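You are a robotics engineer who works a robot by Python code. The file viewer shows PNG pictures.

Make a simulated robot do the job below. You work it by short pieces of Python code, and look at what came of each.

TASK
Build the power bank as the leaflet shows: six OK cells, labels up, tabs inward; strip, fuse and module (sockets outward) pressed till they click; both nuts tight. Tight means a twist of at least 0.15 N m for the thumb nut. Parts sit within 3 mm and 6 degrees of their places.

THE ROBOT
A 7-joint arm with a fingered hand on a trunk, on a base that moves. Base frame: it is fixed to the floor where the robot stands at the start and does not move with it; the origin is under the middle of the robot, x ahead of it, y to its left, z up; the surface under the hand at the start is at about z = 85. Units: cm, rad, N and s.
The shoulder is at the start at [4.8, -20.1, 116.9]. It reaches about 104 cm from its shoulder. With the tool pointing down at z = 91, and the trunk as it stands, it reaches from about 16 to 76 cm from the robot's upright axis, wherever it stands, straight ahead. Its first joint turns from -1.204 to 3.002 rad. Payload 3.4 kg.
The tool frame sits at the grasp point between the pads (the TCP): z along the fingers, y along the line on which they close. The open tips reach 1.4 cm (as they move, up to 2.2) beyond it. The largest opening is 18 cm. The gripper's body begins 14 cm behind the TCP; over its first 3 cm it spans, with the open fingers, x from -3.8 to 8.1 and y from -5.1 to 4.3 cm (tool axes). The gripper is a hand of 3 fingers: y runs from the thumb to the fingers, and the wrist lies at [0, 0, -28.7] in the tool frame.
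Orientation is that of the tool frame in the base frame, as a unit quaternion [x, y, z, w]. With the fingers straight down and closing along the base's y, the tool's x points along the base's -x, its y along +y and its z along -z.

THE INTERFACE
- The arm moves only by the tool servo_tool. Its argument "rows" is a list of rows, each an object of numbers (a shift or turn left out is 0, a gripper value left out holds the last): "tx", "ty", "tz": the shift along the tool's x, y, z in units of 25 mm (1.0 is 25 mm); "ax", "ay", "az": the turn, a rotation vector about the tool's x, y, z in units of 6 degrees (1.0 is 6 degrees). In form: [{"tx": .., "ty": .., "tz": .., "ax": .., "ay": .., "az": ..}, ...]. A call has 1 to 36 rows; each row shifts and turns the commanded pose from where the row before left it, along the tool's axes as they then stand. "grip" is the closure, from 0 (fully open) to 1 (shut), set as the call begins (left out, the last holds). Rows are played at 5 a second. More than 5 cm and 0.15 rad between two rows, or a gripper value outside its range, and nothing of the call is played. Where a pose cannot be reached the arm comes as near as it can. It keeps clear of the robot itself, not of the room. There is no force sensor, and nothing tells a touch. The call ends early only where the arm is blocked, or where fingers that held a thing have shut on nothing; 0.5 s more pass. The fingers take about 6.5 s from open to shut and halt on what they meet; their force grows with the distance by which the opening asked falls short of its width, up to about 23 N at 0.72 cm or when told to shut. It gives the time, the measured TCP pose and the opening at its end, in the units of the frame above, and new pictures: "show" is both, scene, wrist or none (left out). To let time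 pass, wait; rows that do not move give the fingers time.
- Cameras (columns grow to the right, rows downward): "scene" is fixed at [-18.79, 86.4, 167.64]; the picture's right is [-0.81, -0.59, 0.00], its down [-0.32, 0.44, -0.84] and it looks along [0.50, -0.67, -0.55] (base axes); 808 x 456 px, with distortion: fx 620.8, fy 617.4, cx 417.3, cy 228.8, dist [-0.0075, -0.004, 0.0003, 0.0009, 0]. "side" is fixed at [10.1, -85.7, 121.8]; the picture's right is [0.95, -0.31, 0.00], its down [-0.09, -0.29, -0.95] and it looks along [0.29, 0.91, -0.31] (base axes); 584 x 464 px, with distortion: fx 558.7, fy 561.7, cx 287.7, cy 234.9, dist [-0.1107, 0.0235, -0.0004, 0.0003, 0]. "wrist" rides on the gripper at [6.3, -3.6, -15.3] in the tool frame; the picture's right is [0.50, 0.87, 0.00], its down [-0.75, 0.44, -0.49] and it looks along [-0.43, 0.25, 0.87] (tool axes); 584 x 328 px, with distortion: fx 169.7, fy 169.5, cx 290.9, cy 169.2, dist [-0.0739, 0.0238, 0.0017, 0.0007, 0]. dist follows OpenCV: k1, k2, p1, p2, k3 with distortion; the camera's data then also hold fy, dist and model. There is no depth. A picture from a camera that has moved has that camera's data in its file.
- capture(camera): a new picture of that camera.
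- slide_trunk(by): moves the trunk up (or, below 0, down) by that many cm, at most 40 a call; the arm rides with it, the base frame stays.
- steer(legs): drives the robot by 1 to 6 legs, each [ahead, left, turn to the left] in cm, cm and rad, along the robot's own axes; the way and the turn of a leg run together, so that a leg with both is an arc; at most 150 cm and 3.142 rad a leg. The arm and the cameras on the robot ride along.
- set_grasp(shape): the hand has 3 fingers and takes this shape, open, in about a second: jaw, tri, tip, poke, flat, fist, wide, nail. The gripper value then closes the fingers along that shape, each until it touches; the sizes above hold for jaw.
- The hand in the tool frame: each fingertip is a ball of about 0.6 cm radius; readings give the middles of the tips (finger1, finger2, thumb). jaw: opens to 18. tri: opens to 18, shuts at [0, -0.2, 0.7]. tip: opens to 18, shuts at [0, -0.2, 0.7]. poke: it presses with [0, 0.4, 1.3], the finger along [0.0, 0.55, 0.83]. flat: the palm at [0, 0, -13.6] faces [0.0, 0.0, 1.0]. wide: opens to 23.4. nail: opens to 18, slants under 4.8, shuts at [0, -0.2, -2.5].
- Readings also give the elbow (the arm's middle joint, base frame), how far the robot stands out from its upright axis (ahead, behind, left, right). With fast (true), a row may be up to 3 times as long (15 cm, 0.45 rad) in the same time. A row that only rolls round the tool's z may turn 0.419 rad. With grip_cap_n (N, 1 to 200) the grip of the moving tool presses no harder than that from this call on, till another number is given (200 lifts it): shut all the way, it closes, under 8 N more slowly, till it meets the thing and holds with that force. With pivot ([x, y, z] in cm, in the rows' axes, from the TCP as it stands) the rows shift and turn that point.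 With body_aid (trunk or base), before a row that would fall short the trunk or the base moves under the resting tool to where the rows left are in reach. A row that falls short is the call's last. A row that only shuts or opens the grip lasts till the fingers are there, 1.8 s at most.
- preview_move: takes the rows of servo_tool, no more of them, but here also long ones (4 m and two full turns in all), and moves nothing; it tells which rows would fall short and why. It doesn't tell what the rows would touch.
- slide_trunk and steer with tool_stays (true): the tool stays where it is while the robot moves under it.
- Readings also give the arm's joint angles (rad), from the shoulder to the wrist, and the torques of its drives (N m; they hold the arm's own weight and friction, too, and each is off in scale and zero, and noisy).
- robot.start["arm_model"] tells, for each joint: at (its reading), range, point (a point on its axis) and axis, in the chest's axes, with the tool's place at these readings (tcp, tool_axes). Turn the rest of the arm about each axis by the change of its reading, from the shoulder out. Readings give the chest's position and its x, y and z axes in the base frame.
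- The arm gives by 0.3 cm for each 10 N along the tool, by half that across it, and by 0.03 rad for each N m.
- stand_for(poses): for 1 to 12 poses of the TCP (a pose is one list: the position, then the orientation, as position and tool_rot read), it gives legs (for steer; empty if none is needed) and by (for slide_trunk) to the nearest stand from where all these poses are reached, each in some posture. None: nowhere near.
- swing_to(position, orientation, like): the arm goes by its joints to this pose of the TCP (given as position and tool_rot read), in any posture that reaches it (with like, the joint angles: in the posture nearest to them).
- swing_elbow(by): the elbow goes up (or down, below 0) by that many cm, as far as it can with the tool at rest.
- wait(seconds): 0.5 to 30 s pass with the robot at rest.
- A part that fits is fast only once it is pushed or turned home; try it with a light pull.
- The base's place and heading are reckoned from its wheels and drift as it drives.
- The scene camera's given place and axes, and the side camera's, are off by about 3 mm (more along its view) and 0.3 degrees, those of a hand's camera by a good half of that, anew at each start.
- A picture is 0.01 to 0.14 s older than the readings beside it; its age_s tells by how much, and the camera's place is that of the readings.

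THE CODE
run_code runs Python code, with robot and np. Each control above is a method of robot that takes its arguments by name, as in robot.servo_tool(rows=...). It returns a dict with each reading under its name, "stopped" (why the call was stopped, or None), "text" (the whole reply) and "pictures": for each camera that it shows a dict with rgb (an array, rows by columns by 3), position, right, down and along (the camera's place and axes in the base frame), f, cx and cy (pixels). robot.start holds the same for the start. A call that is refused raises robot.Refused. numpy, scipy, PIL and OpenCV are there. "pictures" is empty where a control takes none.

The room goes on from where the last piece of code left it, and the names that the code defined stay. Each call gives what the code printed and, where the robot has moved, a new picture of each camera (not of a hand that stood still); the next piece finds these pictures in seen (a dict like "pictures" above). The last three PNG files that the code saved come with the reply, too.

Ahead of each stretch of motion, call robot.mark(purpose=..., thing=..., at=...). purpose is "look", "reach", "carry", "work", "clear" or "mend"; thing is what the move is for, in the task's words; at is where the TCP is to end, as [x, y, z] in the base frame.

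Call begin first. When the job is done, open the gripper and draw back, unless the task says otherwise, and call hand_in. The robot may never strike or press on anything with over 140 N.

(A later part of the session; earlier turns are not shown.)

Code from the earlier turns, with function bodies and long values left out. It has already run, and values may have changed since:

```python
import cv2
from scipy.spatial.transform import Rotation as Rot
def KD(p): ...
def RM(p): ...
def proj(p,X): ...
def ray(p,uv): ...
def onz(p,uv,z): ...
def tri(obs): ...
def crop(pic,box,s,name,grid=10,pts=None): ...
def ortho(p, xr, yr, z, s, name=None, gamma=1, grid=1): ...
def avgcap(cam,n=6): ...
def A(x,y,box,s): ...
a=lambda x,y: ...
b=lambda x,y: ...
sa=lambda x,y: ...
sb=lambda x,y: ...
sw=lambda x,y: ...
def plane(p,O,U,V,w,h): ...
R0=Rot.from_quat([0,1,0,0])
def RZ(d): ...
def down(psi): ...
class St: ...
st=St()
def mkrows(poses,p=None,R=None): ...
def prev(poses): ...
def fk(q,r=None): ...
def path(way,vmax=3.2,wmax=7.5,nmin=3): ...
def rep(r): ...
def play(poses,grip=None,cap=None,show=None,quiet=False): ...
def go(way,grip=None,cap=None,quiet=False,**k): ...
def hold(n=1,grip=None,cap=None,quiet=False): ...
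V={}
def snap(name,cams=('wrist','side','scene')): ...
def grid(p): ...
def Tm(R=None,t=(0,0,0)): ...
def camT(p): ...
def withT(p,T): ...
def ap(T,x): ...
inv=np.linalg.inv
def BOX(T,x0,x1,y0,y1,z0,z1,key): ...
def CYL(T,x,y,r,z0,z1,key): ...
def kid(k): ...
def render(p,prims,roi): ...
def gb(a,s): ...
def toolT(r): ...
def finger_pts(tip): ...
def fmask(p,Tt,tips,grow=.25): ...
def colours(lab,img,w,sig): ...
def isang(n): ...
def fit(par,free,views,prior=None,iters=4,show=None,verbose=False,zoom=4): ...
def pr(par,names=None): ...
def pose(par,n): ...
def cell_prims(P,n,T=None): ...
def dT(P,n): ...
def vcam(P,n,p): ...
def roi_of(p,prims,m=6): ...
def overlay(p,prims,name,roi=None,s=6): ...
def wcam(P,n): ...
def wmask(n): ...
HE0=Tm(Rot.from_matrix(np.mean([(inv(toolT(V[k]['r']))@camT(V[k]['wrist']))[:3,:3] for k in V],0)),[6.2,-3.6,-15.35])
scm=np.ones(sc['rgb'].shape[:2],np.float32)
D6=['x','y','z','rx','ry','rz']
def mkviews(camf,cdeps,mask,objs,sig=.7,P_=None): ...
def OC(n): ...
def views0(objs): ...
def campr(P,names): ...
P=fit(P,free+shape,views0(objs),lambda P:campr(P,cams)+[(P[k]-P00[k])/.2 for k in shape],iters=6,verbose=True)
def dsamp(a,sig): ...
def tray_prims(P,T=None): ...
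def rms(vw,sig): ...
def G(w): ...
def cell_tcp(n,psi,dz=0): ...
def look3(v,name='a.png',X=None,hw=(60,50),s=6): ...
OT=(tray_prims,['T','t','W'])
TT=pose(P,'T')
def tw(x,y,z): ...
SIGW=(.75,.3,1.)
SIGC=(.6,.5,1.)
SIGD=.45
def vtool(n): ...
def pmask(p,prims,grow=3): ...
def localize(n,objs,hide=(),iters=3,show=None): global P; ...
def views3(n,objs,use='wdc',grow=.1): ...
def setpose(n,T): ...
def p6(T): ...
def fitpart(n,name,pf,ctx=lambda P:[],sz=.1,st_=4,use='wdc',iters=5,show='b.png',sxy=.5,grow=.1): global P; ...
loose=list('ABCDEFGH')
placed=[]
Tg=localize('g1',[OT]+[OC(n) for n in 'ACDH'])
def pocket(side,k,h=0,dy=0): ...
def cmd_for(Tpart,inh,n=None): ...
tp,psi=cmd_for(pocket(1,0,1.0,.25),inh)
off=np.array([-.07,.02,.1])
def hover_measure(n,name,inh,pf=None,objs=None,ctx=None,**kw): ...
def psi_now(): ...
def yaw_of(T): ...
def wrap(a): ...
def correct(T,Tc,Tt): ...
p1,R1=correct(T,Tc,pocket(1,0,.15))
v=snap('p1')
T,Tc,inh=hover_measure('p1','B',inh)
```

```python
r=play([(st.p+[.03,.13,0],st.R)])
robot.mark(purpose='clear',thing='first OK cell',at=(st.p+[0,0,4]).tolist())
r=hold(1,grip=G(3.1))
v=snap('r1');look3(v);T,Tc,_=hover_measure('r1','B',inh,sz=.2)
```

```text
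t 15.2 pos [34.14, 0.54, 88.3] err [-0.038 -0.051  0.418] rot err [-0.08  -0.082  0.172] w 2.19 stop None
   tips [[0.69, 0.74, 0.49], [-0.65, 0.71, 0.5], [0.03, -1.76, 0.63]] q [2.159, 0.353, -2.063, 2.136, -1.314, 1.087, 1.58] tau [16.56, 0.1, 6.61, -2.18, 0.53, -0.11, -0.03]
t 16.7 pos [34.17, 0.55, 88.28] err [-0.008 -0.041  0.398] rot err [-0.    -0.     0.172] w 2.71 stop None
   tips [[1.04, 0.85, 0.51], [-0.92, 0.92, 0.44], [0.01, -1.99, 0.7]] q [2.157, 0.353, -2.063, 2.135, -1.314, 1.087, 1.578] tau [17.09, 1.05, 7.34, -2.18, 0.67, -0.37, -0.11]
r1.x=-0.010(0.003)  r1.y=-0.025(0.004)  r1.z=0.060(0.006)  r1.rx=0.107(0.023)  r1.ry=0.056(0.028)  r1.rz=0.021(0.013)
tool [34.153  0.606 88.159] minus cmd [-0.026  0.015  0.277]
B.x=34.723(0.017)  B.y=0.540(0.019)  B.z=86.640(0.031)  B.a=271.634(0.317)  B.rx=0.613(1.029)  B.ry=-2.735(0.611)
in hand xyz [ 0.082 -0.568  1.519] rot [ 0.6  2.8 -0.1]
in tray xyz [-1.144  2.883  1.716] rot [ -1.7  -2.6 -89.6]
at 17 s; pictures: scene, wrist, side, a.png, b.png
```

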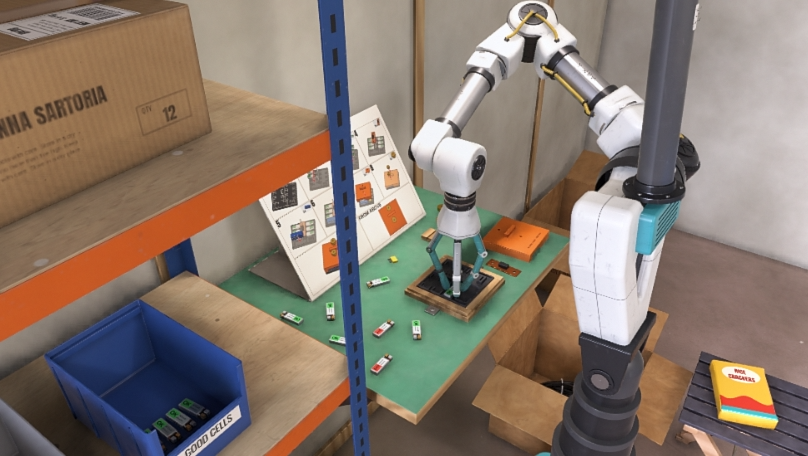

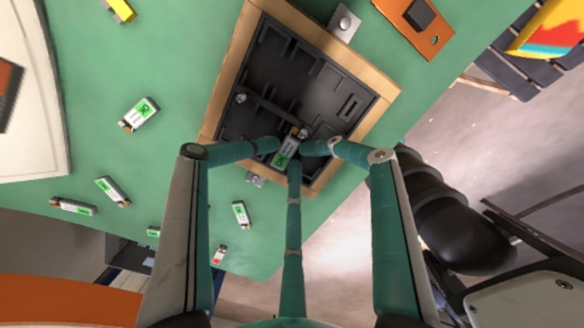

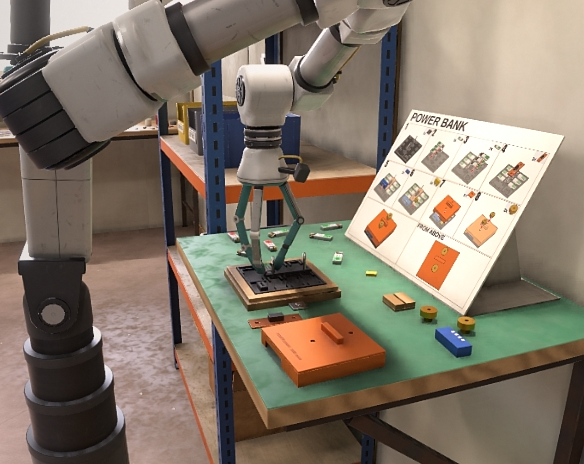

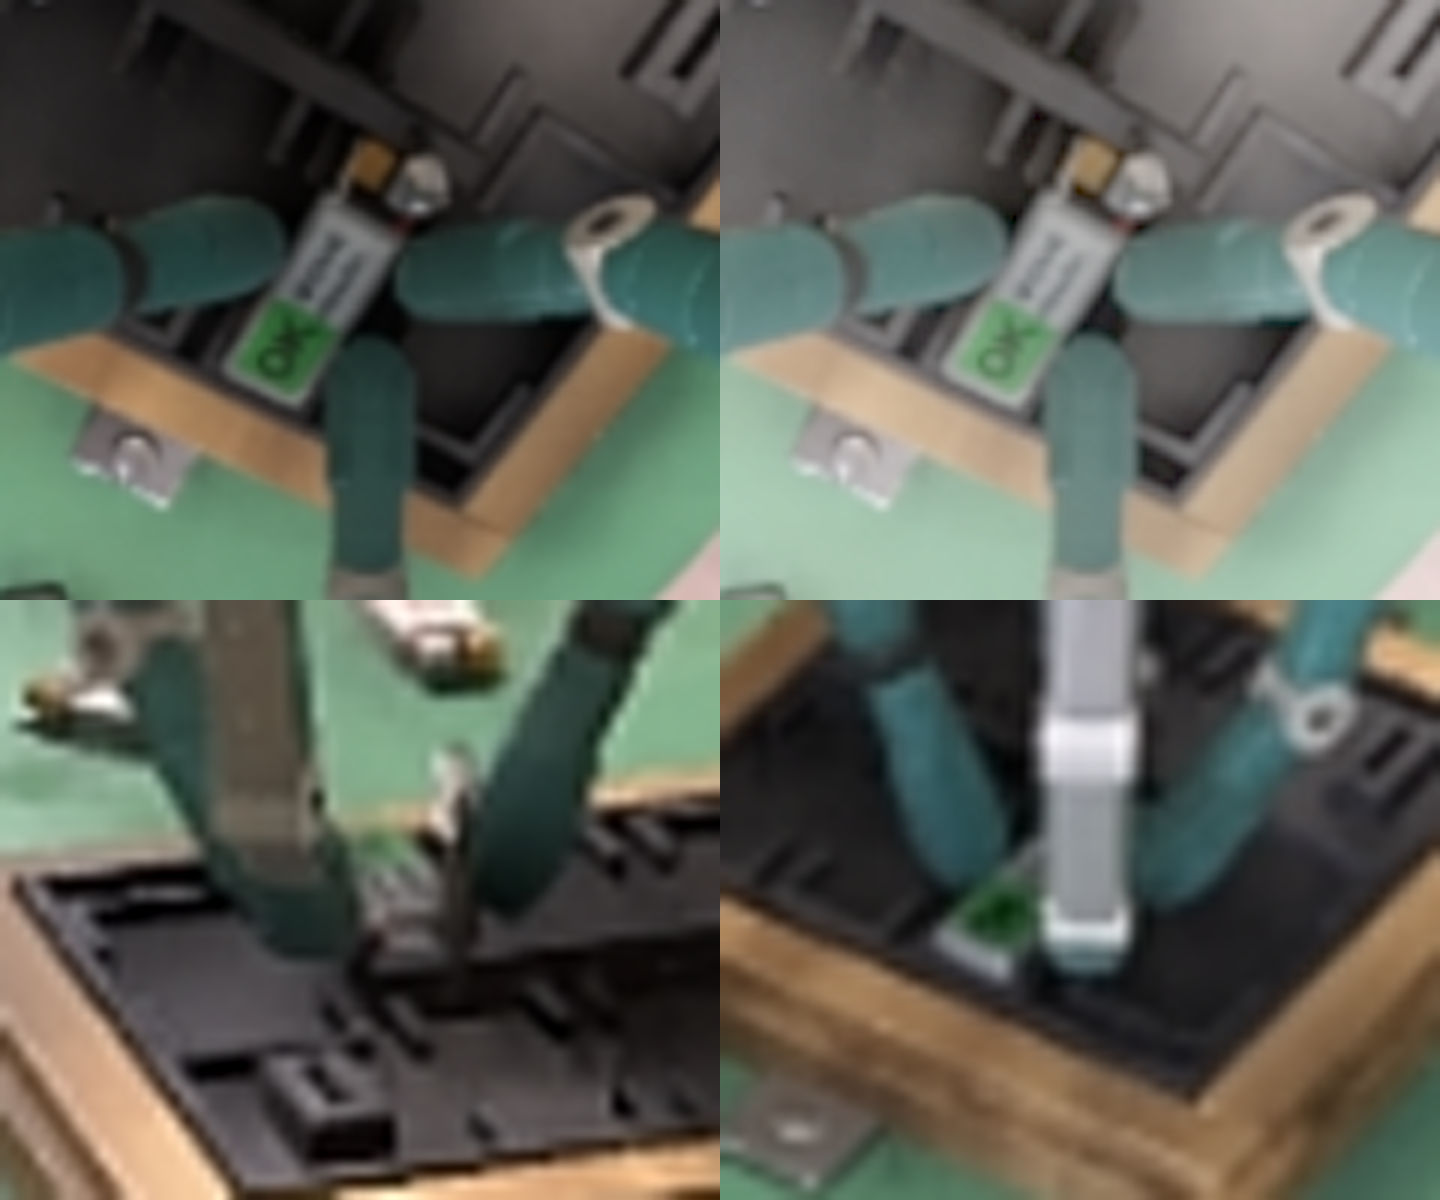

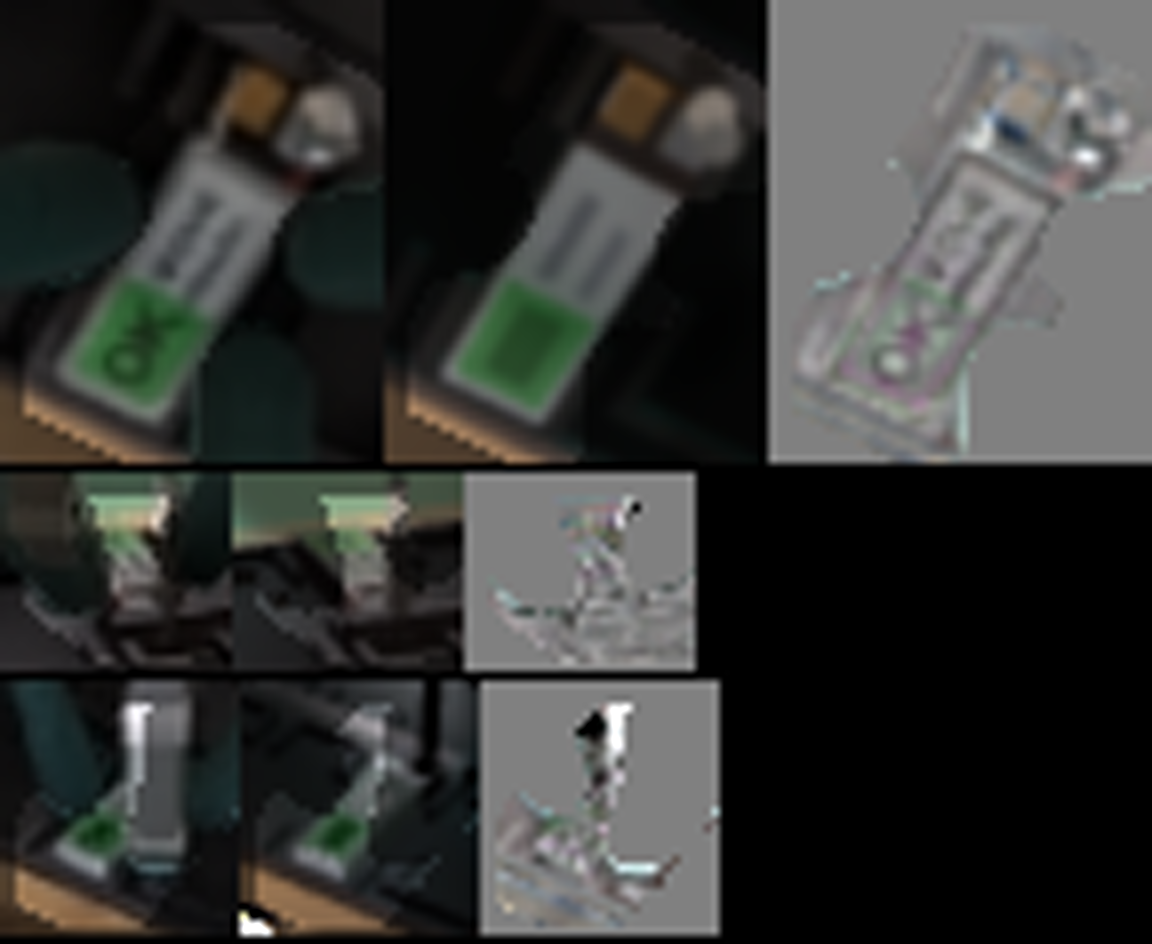

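```python
loose.remove('B');placed.append('B')
def grasp_pose(n,mode):
    a_=P[n+'.a'];c=np.array([P[n+'.x'],P[n+'.y'],P['W.z']+1.45])
    if mode=='end': psi=(a_-90)%360;return c-down(psi).apply([0,1.42,0]),psi
    psi=(a_-180 if mode=='L' else a_)%360
    return c+down(psi).apply([0,.5,0]),psi
tgt,psi=grasp_pose('A','end');print(tgt,psi)
off=np.array([-.04,.03,.2])
robot.mark(purpose='reach',thing='second OK cell',at=tgt.tolist())
r=go([(st.p+[0,0,3.2],st.R),(tgt+[0,0,4.2],down(psi)),(tgt+[0,0,1.6]-off,down(psi))],grip=G(3.1),vmax=1.8)
v=snap('a2');look3(v)
def OTP(): 
    ex=sum([cell_prims(P,c) for c in placed],[])+extra(P);return (lambda P:tray_prims(P)+ex,['T'])
def extra(P): return []
T=localize('a2',[OTP()]+[OC(n) for n in loose])
Tc=fitpart('a2','B',OC('B')[0],ctx=tray_prims,sz=.2,show='c.png');print('B in tray',p6(inv(TT)@Tc))
def refit_flat(n,name,pf=None,use='w'):
    global P
    pf=pf or OC(name)[0]
    P=fit(P,[name+'.'+k for k in 'xya'],views3(n,[(pf,[name])],use),iters=4,show='b.png',zoom=8);pr(P)
refit_flat('a2','A')
```

```text
[35.561 12.357 86.375] 39.84423515788012
t 19.7 pos [35.55, 12.36, 88.02] err [-0.051  0.033  0.245] rot err [-0.147  0.069  0.034] w 3.23 stop None
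   tips [[1.95, 1.1, 0.66], [-1.91, 1.11, 0.7], [0.0, -2.15, 0.71]] q [2.206, 0.014, -2.093, 1.862, -1.112, 0.99, 2.436] tau [18.13, 4.56, 7.71, -3.49, 0.72, -0.12, -0.01]
a2.x=-0.018(0.004)  a2.y=0.062(0.003)  a2.z=0.035(0.007)  a2.rx=0.081(0.027)  a2.ry=0.159(0.034)  a2.rz=0.090(0.017)
tool [35.617 12.29  88.057] minus cmd [ 0.015 -0.037  0.283]
B.x=34.696(0.008)  B.y=0.507(0.014)  B.z=86.541(0.022)  B.a=270.788(0.210)  B.rx=-0.131(0.662)  B.ry=-1.260(0.599)
B in tray xyz [-1.172  2.85   1.616] rot [ -1.1  -0.9 -90.4]
A.x=34.675(0.010)  A.y=13.392(0.011)  A.a=130.332(0.330)
at 20 s; pictures: scene, wrist, side, a.png, c.png, b.png
```

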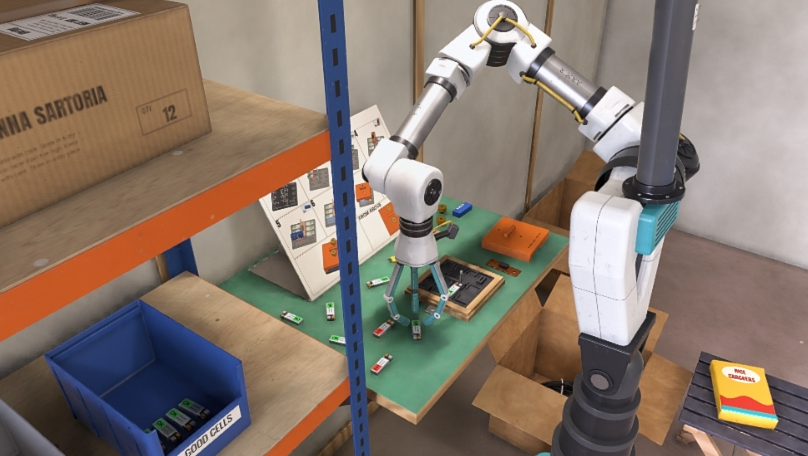

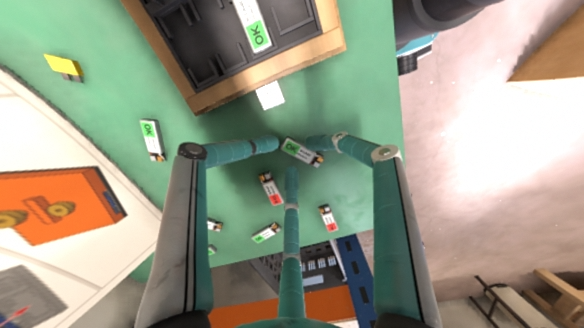

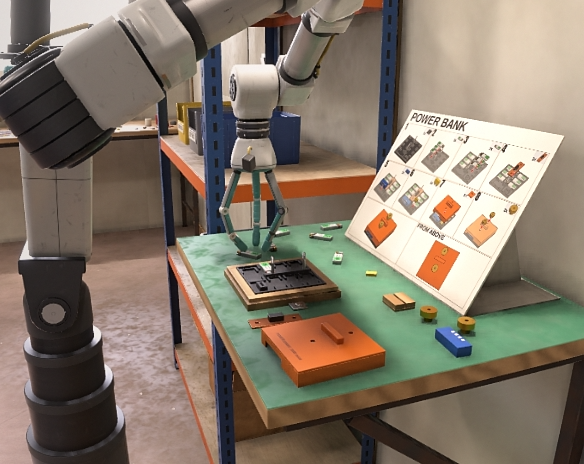

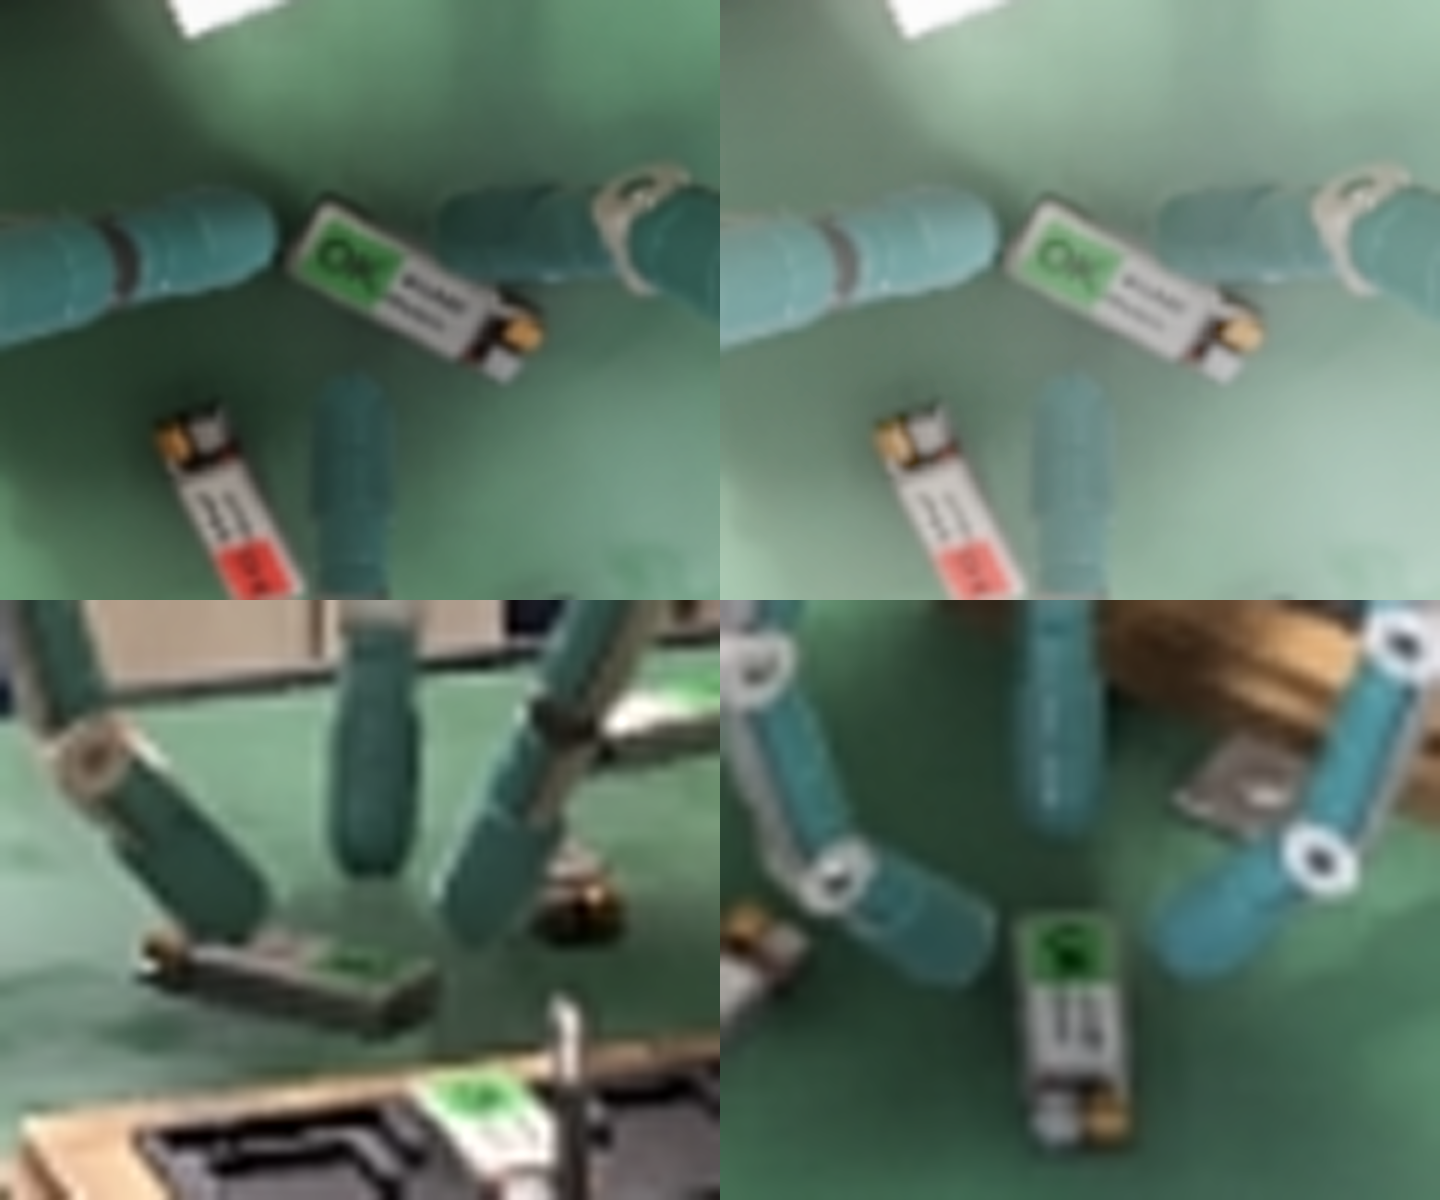

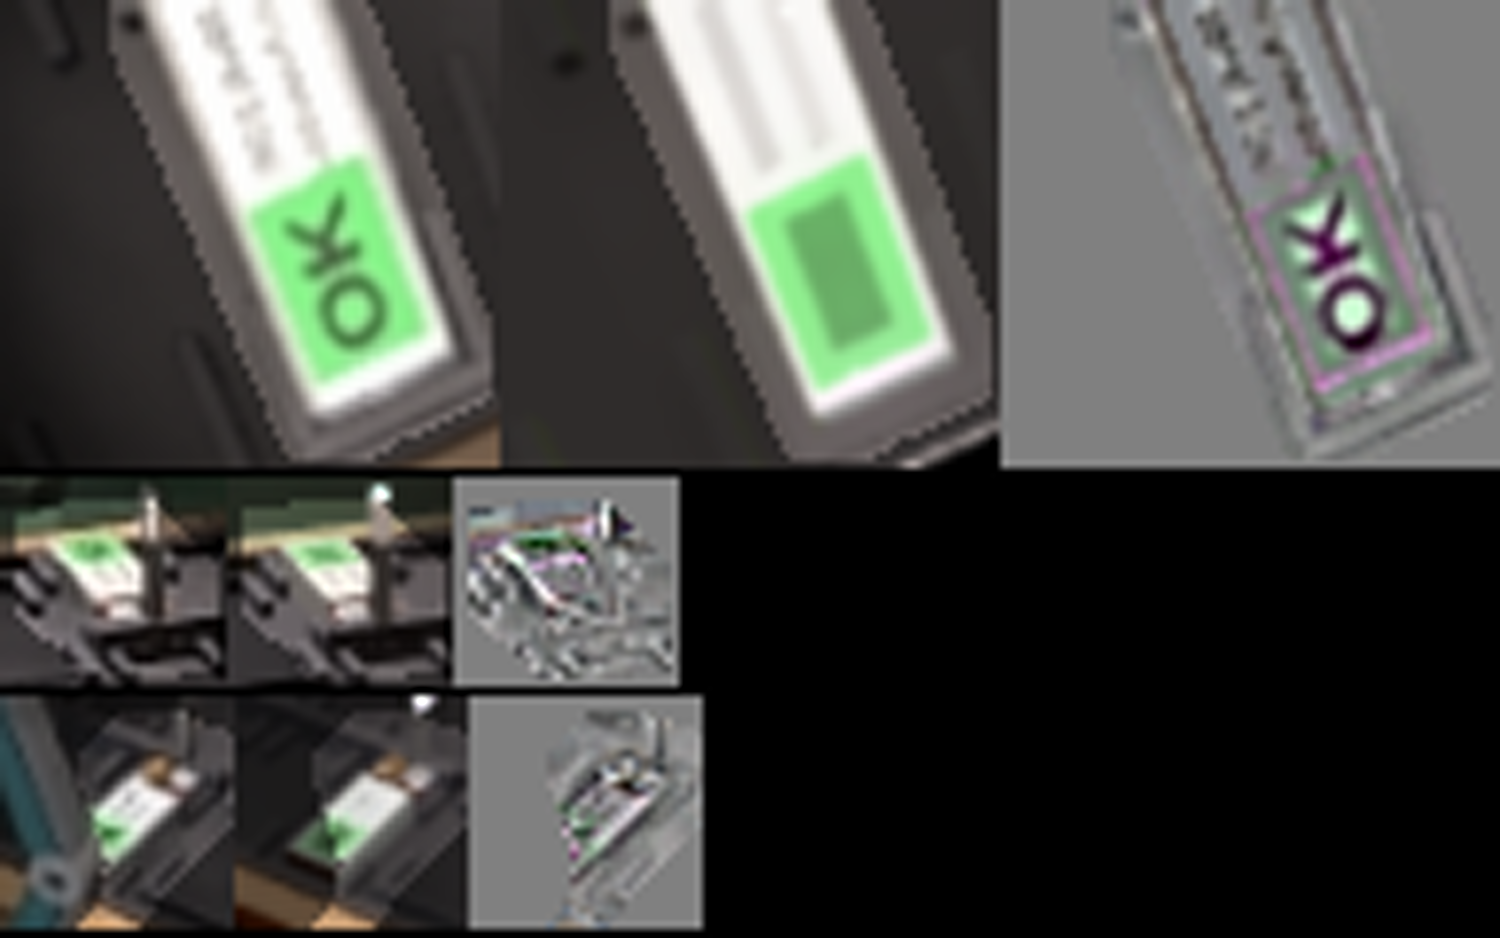

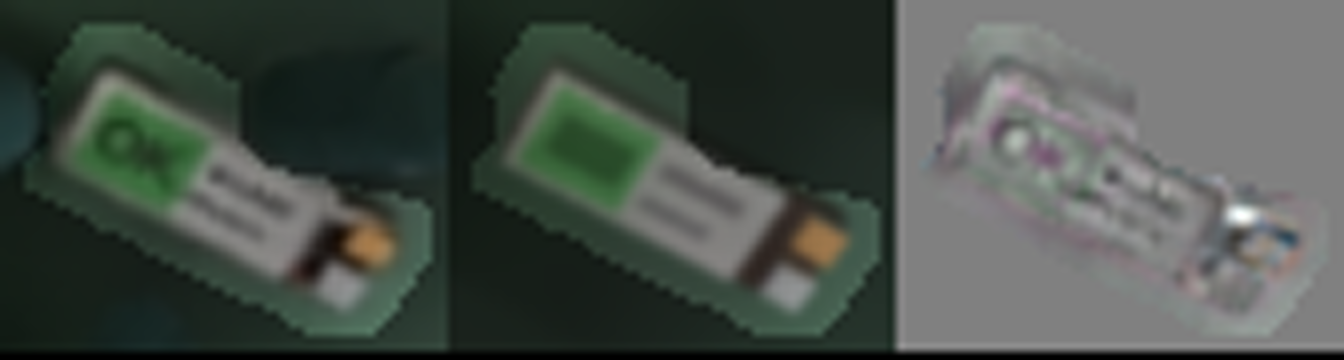

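```python
tgt,psi=grasp_pose('A','end');off=T[:3,3]-st.p
r=go([(tgt-off,down(psi))],vmax=.9)
r=hold(1,grip=1,cap=5)
v=snap('g2');look3(v)
Tg=localize('g2',[OTP()]+[OC(n) for n in loose if n!='A'])
setpose('A',pose(P,'A'));Tc=fitpart('g2','A',OC('A')[0],sz=.1)
FLIP=Tm(Rot.from_euler('x',180,degrees=True))
inh=inv(Tg)@Tc;print('in hand',p6(inh@FLIP))
```

```text
t 21.1 pos [35.62, 12.35, 86.46] err [0.041 0.003 0.368] rot err [0.029 0.255 0.016] w 3.24 stop None
   tips [[1.8, 1.09, 0.68], [-1.91, 1.11, 0.7], [0.0, -2.15, 0.71]] q [2.183, 0.0, -2.114, 1.861, -1.138, 0.963, 2.443] tau [18.33, 4.75, 7.06, -2.51, 0.66, -0.16, 0.02]
t 22.7 pos [35.46, 12.38, 86.43] err [-0.119  0.033  0.338] rot err [0.029 0.255 0.016] w 1.54 stop None
   tips [[1.28, 0.55, 0.71], [-1.28, 0.7, 0.69], [-0.02, -1.21, 0.68]] q [2.182, 0.0, -2.114, 1.862, -1.136, 0.965, 2.442] tau [17.4, 5.22, 6.99, -3.42, 0.38, -0.28, -0.07]
g2.x=0.007(0.004)  g2.y=0.029(0.003)  g2.z=0.096(0.008)  g2.rx=-0.078(0.032)  g2.ry=0.104(0.034)  g2.rz=0.038(0.019)
tool [35.472 12.286 86.368] minus cmd [-0.106 -0.061  0.276]
A.x=34.540(0.030)  A.y=13.406(0.034)  A.z=84.897(0.034)  A.a=130.032(0.642)  A.rx=1.661(1.428)  A.ry=-0.145(1.054)
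in hand xyz [-0.031  1.458  1.47 ] rot [ 0.9  1.2 90.6]
at 23 s; pictures: scene, wrist, side, a.png, b.png
```

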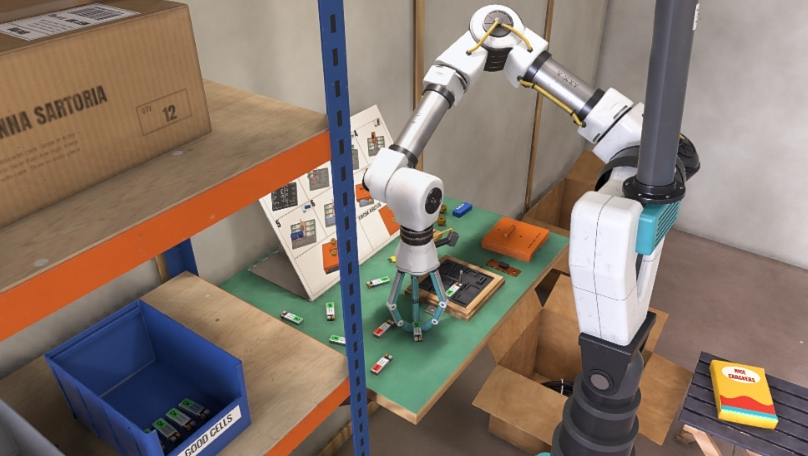

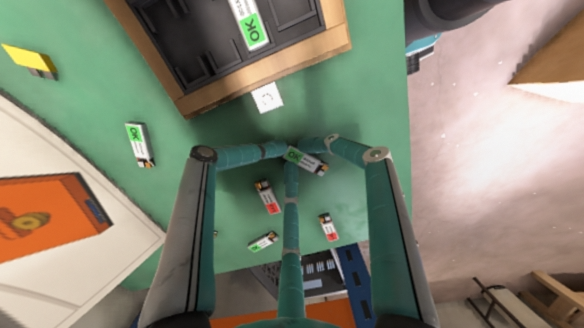

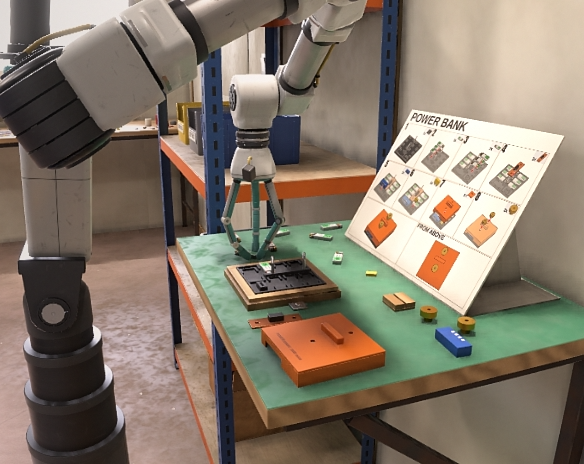

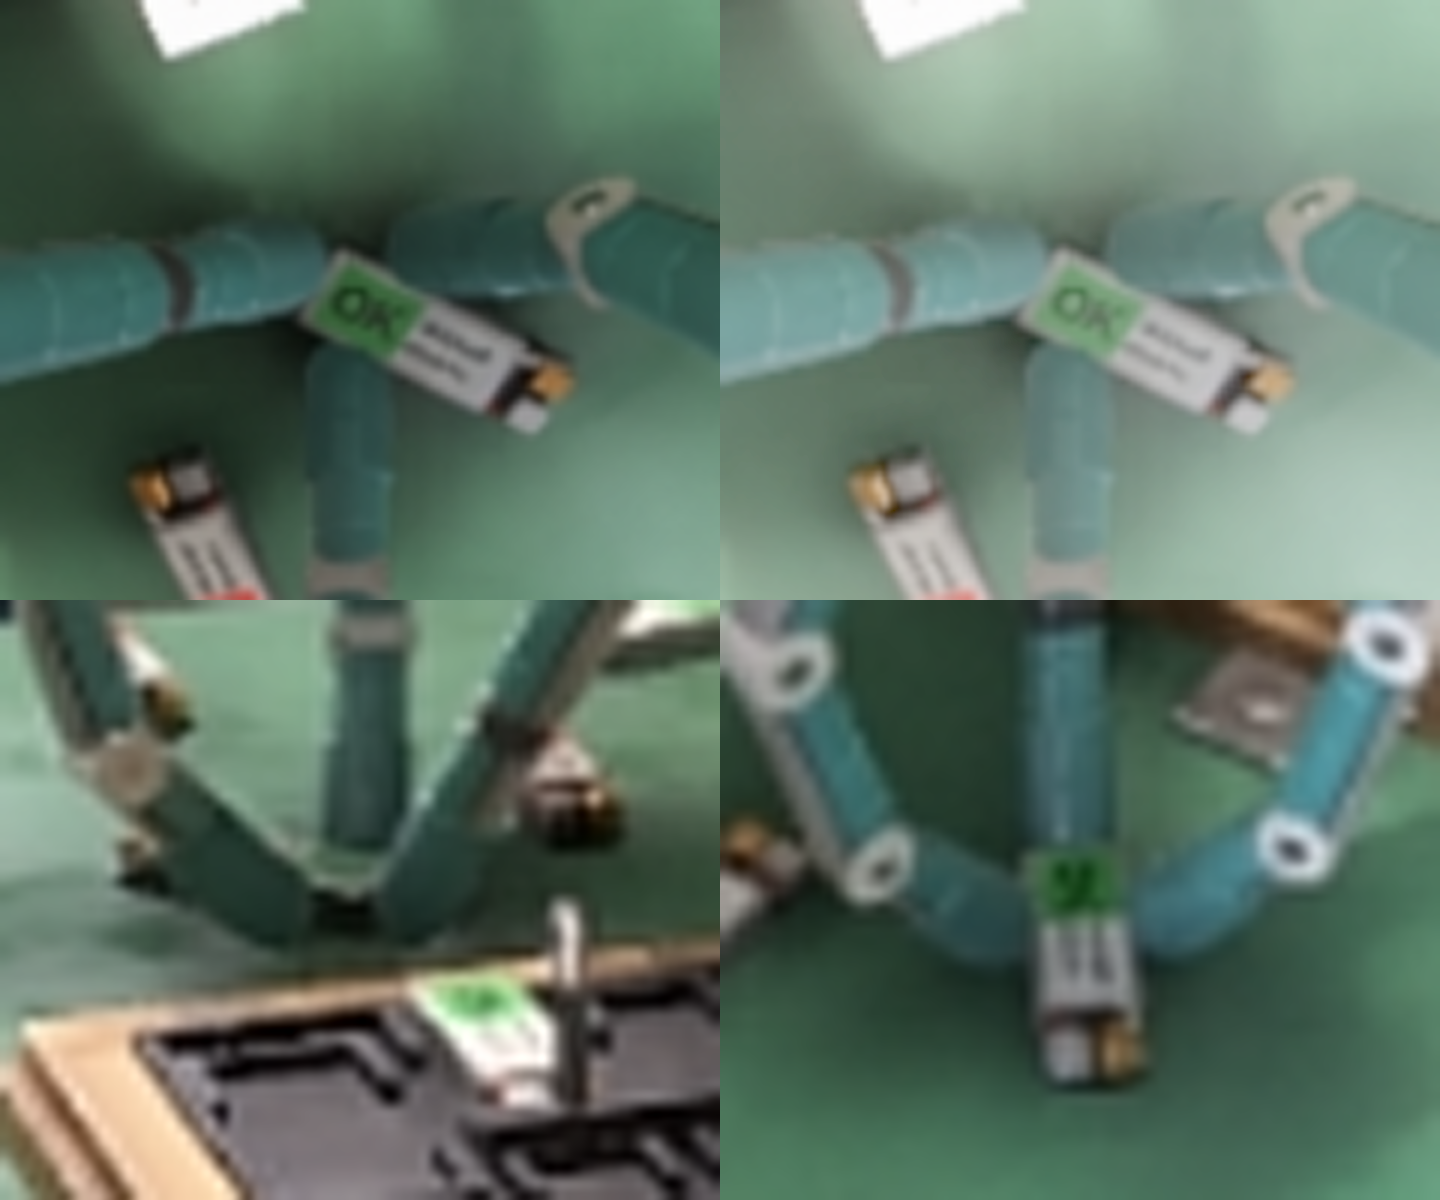

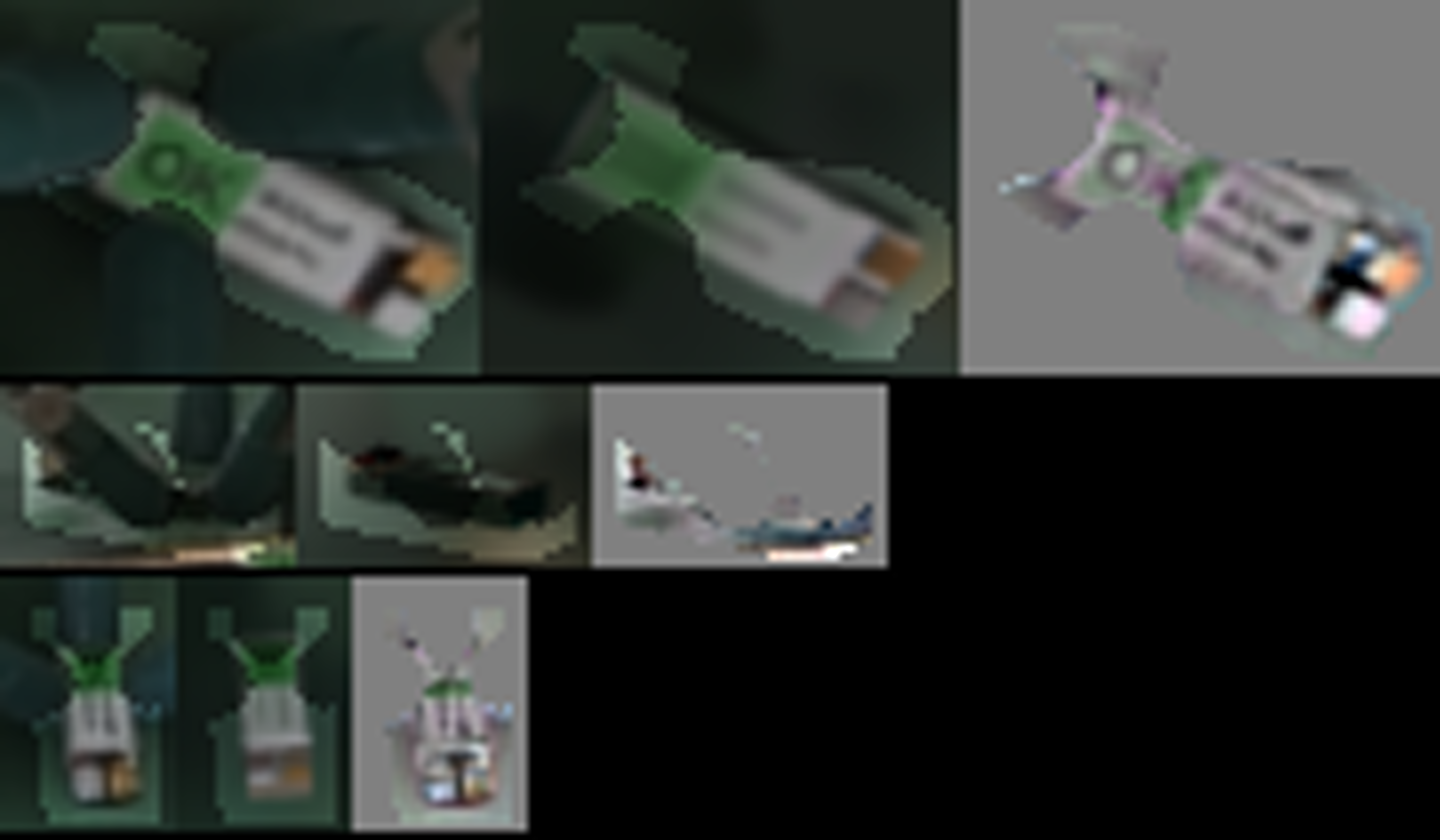

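```python
def blurred(vs,s):
    o=[]
    for vw in vs:
        p=vw['cam'](P);k=s if p['f']<300 else s*.6;rgb=gb(p['rgb'].astype(np.float32),k);w=dict(vw)
        w['cam']=lambda P,c=vw['cam'],rgb=rgb:{**c(P),'rgb':rgb};w['sig']=float(np.hypot(k,.55));w['wt']=.5;o.append(w)
    return o
def fitpart(n,name,pf,ctx=lambda P:[],sz=.1,st_=4,use='wdc',iters=6,show='b.png',sxy=.5,grow=.05,sa=8,coarse=5):
    global P
    Q=dict(P);ks=['x','y','z','a','rx','ry'];cx_=ctx(P)
    for stage in (0,1):
        if stage==0 and not coarse: continue
        vs=views3(n,[(pf,[name])],use,grow)
        for vw in vs:
            vw['mask']=vw['mask']*(1-pmask(vw['cam'](P),pf(P),4));vw['prims']=lambda P:pf(P)+cx_;vw['astep']={name:2.}
        P=fit(P,[name+'.'+k for k in ks],vs if stage else blurred(vs,1.6),lambda P:[(P[name+'.'+k]-Q[name+'.'+k])/s for k,s in zip(ks,[sxy,sxy,sz,sa,st_,st_])],iters=iters if stage else coarse,show=show if stage else None,zoom=8)
    pr(P);return pose(P,name)
def p6(T):
    R=Rot.from_matrix(T[:3,:3]);a_=yaw_of(T);return 'xyz %s yaw %.1f roll,pitch %s'%(T[:3,3],wrap(a_),np.round(np.degrees((RZ(-a_)*R).as_rotvec())[:2],1))
Tc=fitpart('g2','A',OC('A')[0],sz=.2,st_=6);inh=inv(Tg)@Tc;print('in hand',p6(inh@FLIP))
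```

```text
A.x=34.297(0.017)  A.y=13.622(0.018)  A.z=84.923(0.024)  A.a=130.620(0.443)  A.rx=2.855(1.119)  A.ry=0.902(0.767)
in hand xyz [0.013 1.78  1.443] yaw 90.0 roll,pitch [ 2.5 -0.9]
at 23 s; pictures: b.png
```

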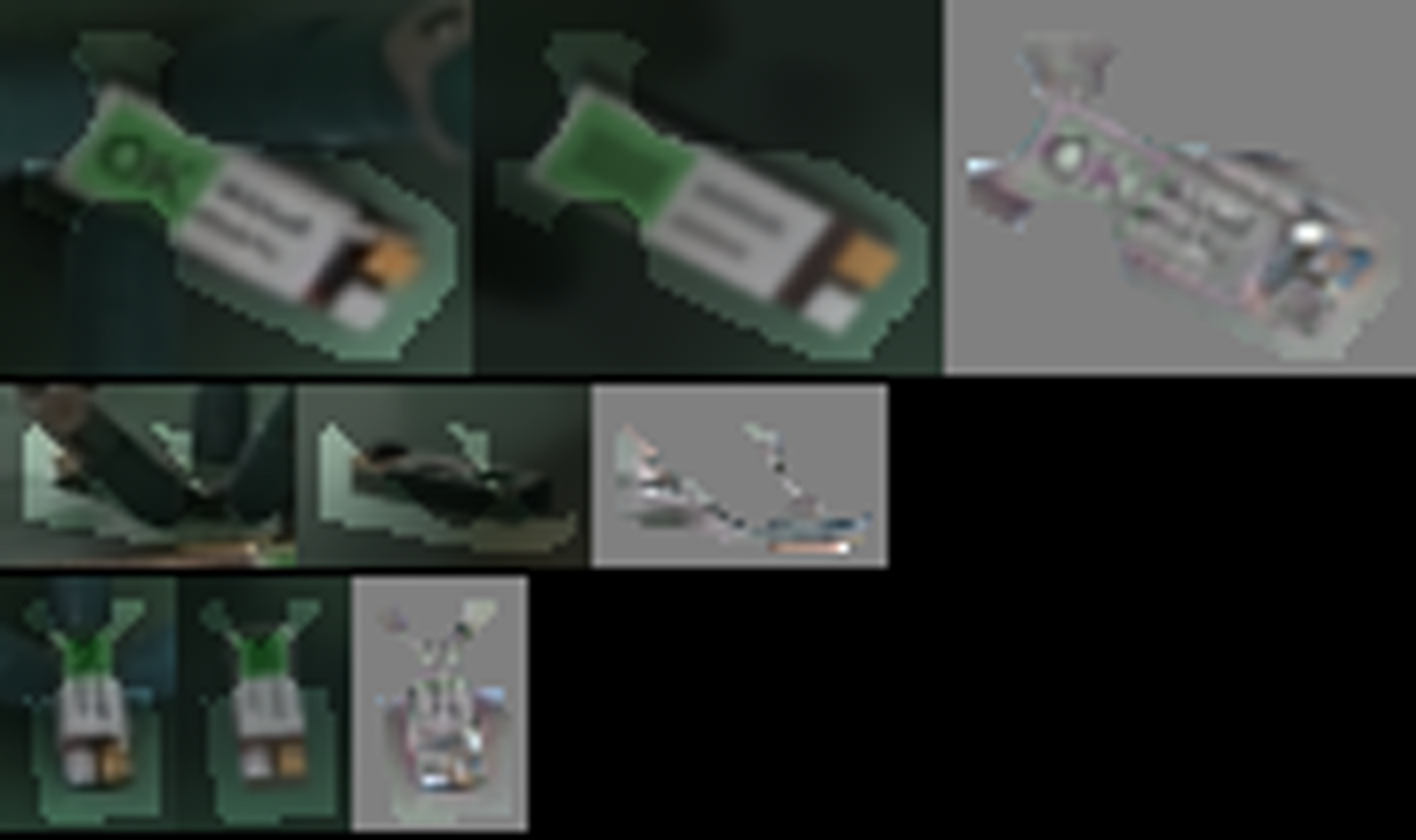

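```python
def pocket(side,k,h=0,dy=0): return TT@Tm(RZ(-90*side),[1.61+2.8*(k-1),side*(2.87+dy),P['t.floor']+h])
tp,psi=cmd_for(pocket(1,1,1.0,.1),inh);print(tp,psi)
off=np.array([-.03,.03,.27])
robot.mark(purpose='carry',thing='second OK cell',at=(tp-[0,.1,.75]).tolist())
r=go([(st.p+[0,0,3.6],st.R),(tp+[0,0.1,1.0],down(psi)),(tp-off,down(psi))],vmax=1.6)
v=snap('h2');look3(v)
T,Tc,inh=hover_measure('h2','A',inh)
```

```text
[37.425  2.464 88.98 ] 181.19235744534805
t 28.2 pos [37.38, 2.55, 88.82] err [-0.075  0.116  0.11 ] rot err [-0.232  0.227 -0.161] w 1.65 stop None
   tips [[1.19, 0.81, 0.68], [-1.28, 0.7, 0.69], [-0.02, -1.21, 0.68]] q [1.995, 0.37, -1.901, 2.011, -1.368, 1.265, -0.031] tau [18.61, 0.81, 8.79, -1.44, 0.77, -0.31, 0.03]
h2.x=-0.079(0.007)  h2.y=-0.053(0.008)  h2.z=0.078(0.010)  h2.rx=-0.163(0.039)  h2.ry=0.471(0.060)  h2.rz=-0.135(0.026)
tool [37.501  2.56  88.867] minus cmd [0.046 0.126 0.157]
A.x=37.381(0.026)  A.y=0.745(0.025)  A.z=87.413(0.026)  A.a=269.109(0.640)  A.rx=-1.014(1.565)  A.ry=1.907(0.842)
in hand xyz [-0.133  1.806  1.464] yaw 91.9 roll,pitch [-0.3 -2.2]
in tray xyz [1.517 3.032 2.488] yaw -92.1 roll,pitch [-1.   1.9]
at 28 s; pictures: scene, wrist, side, a.png, b.png
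```

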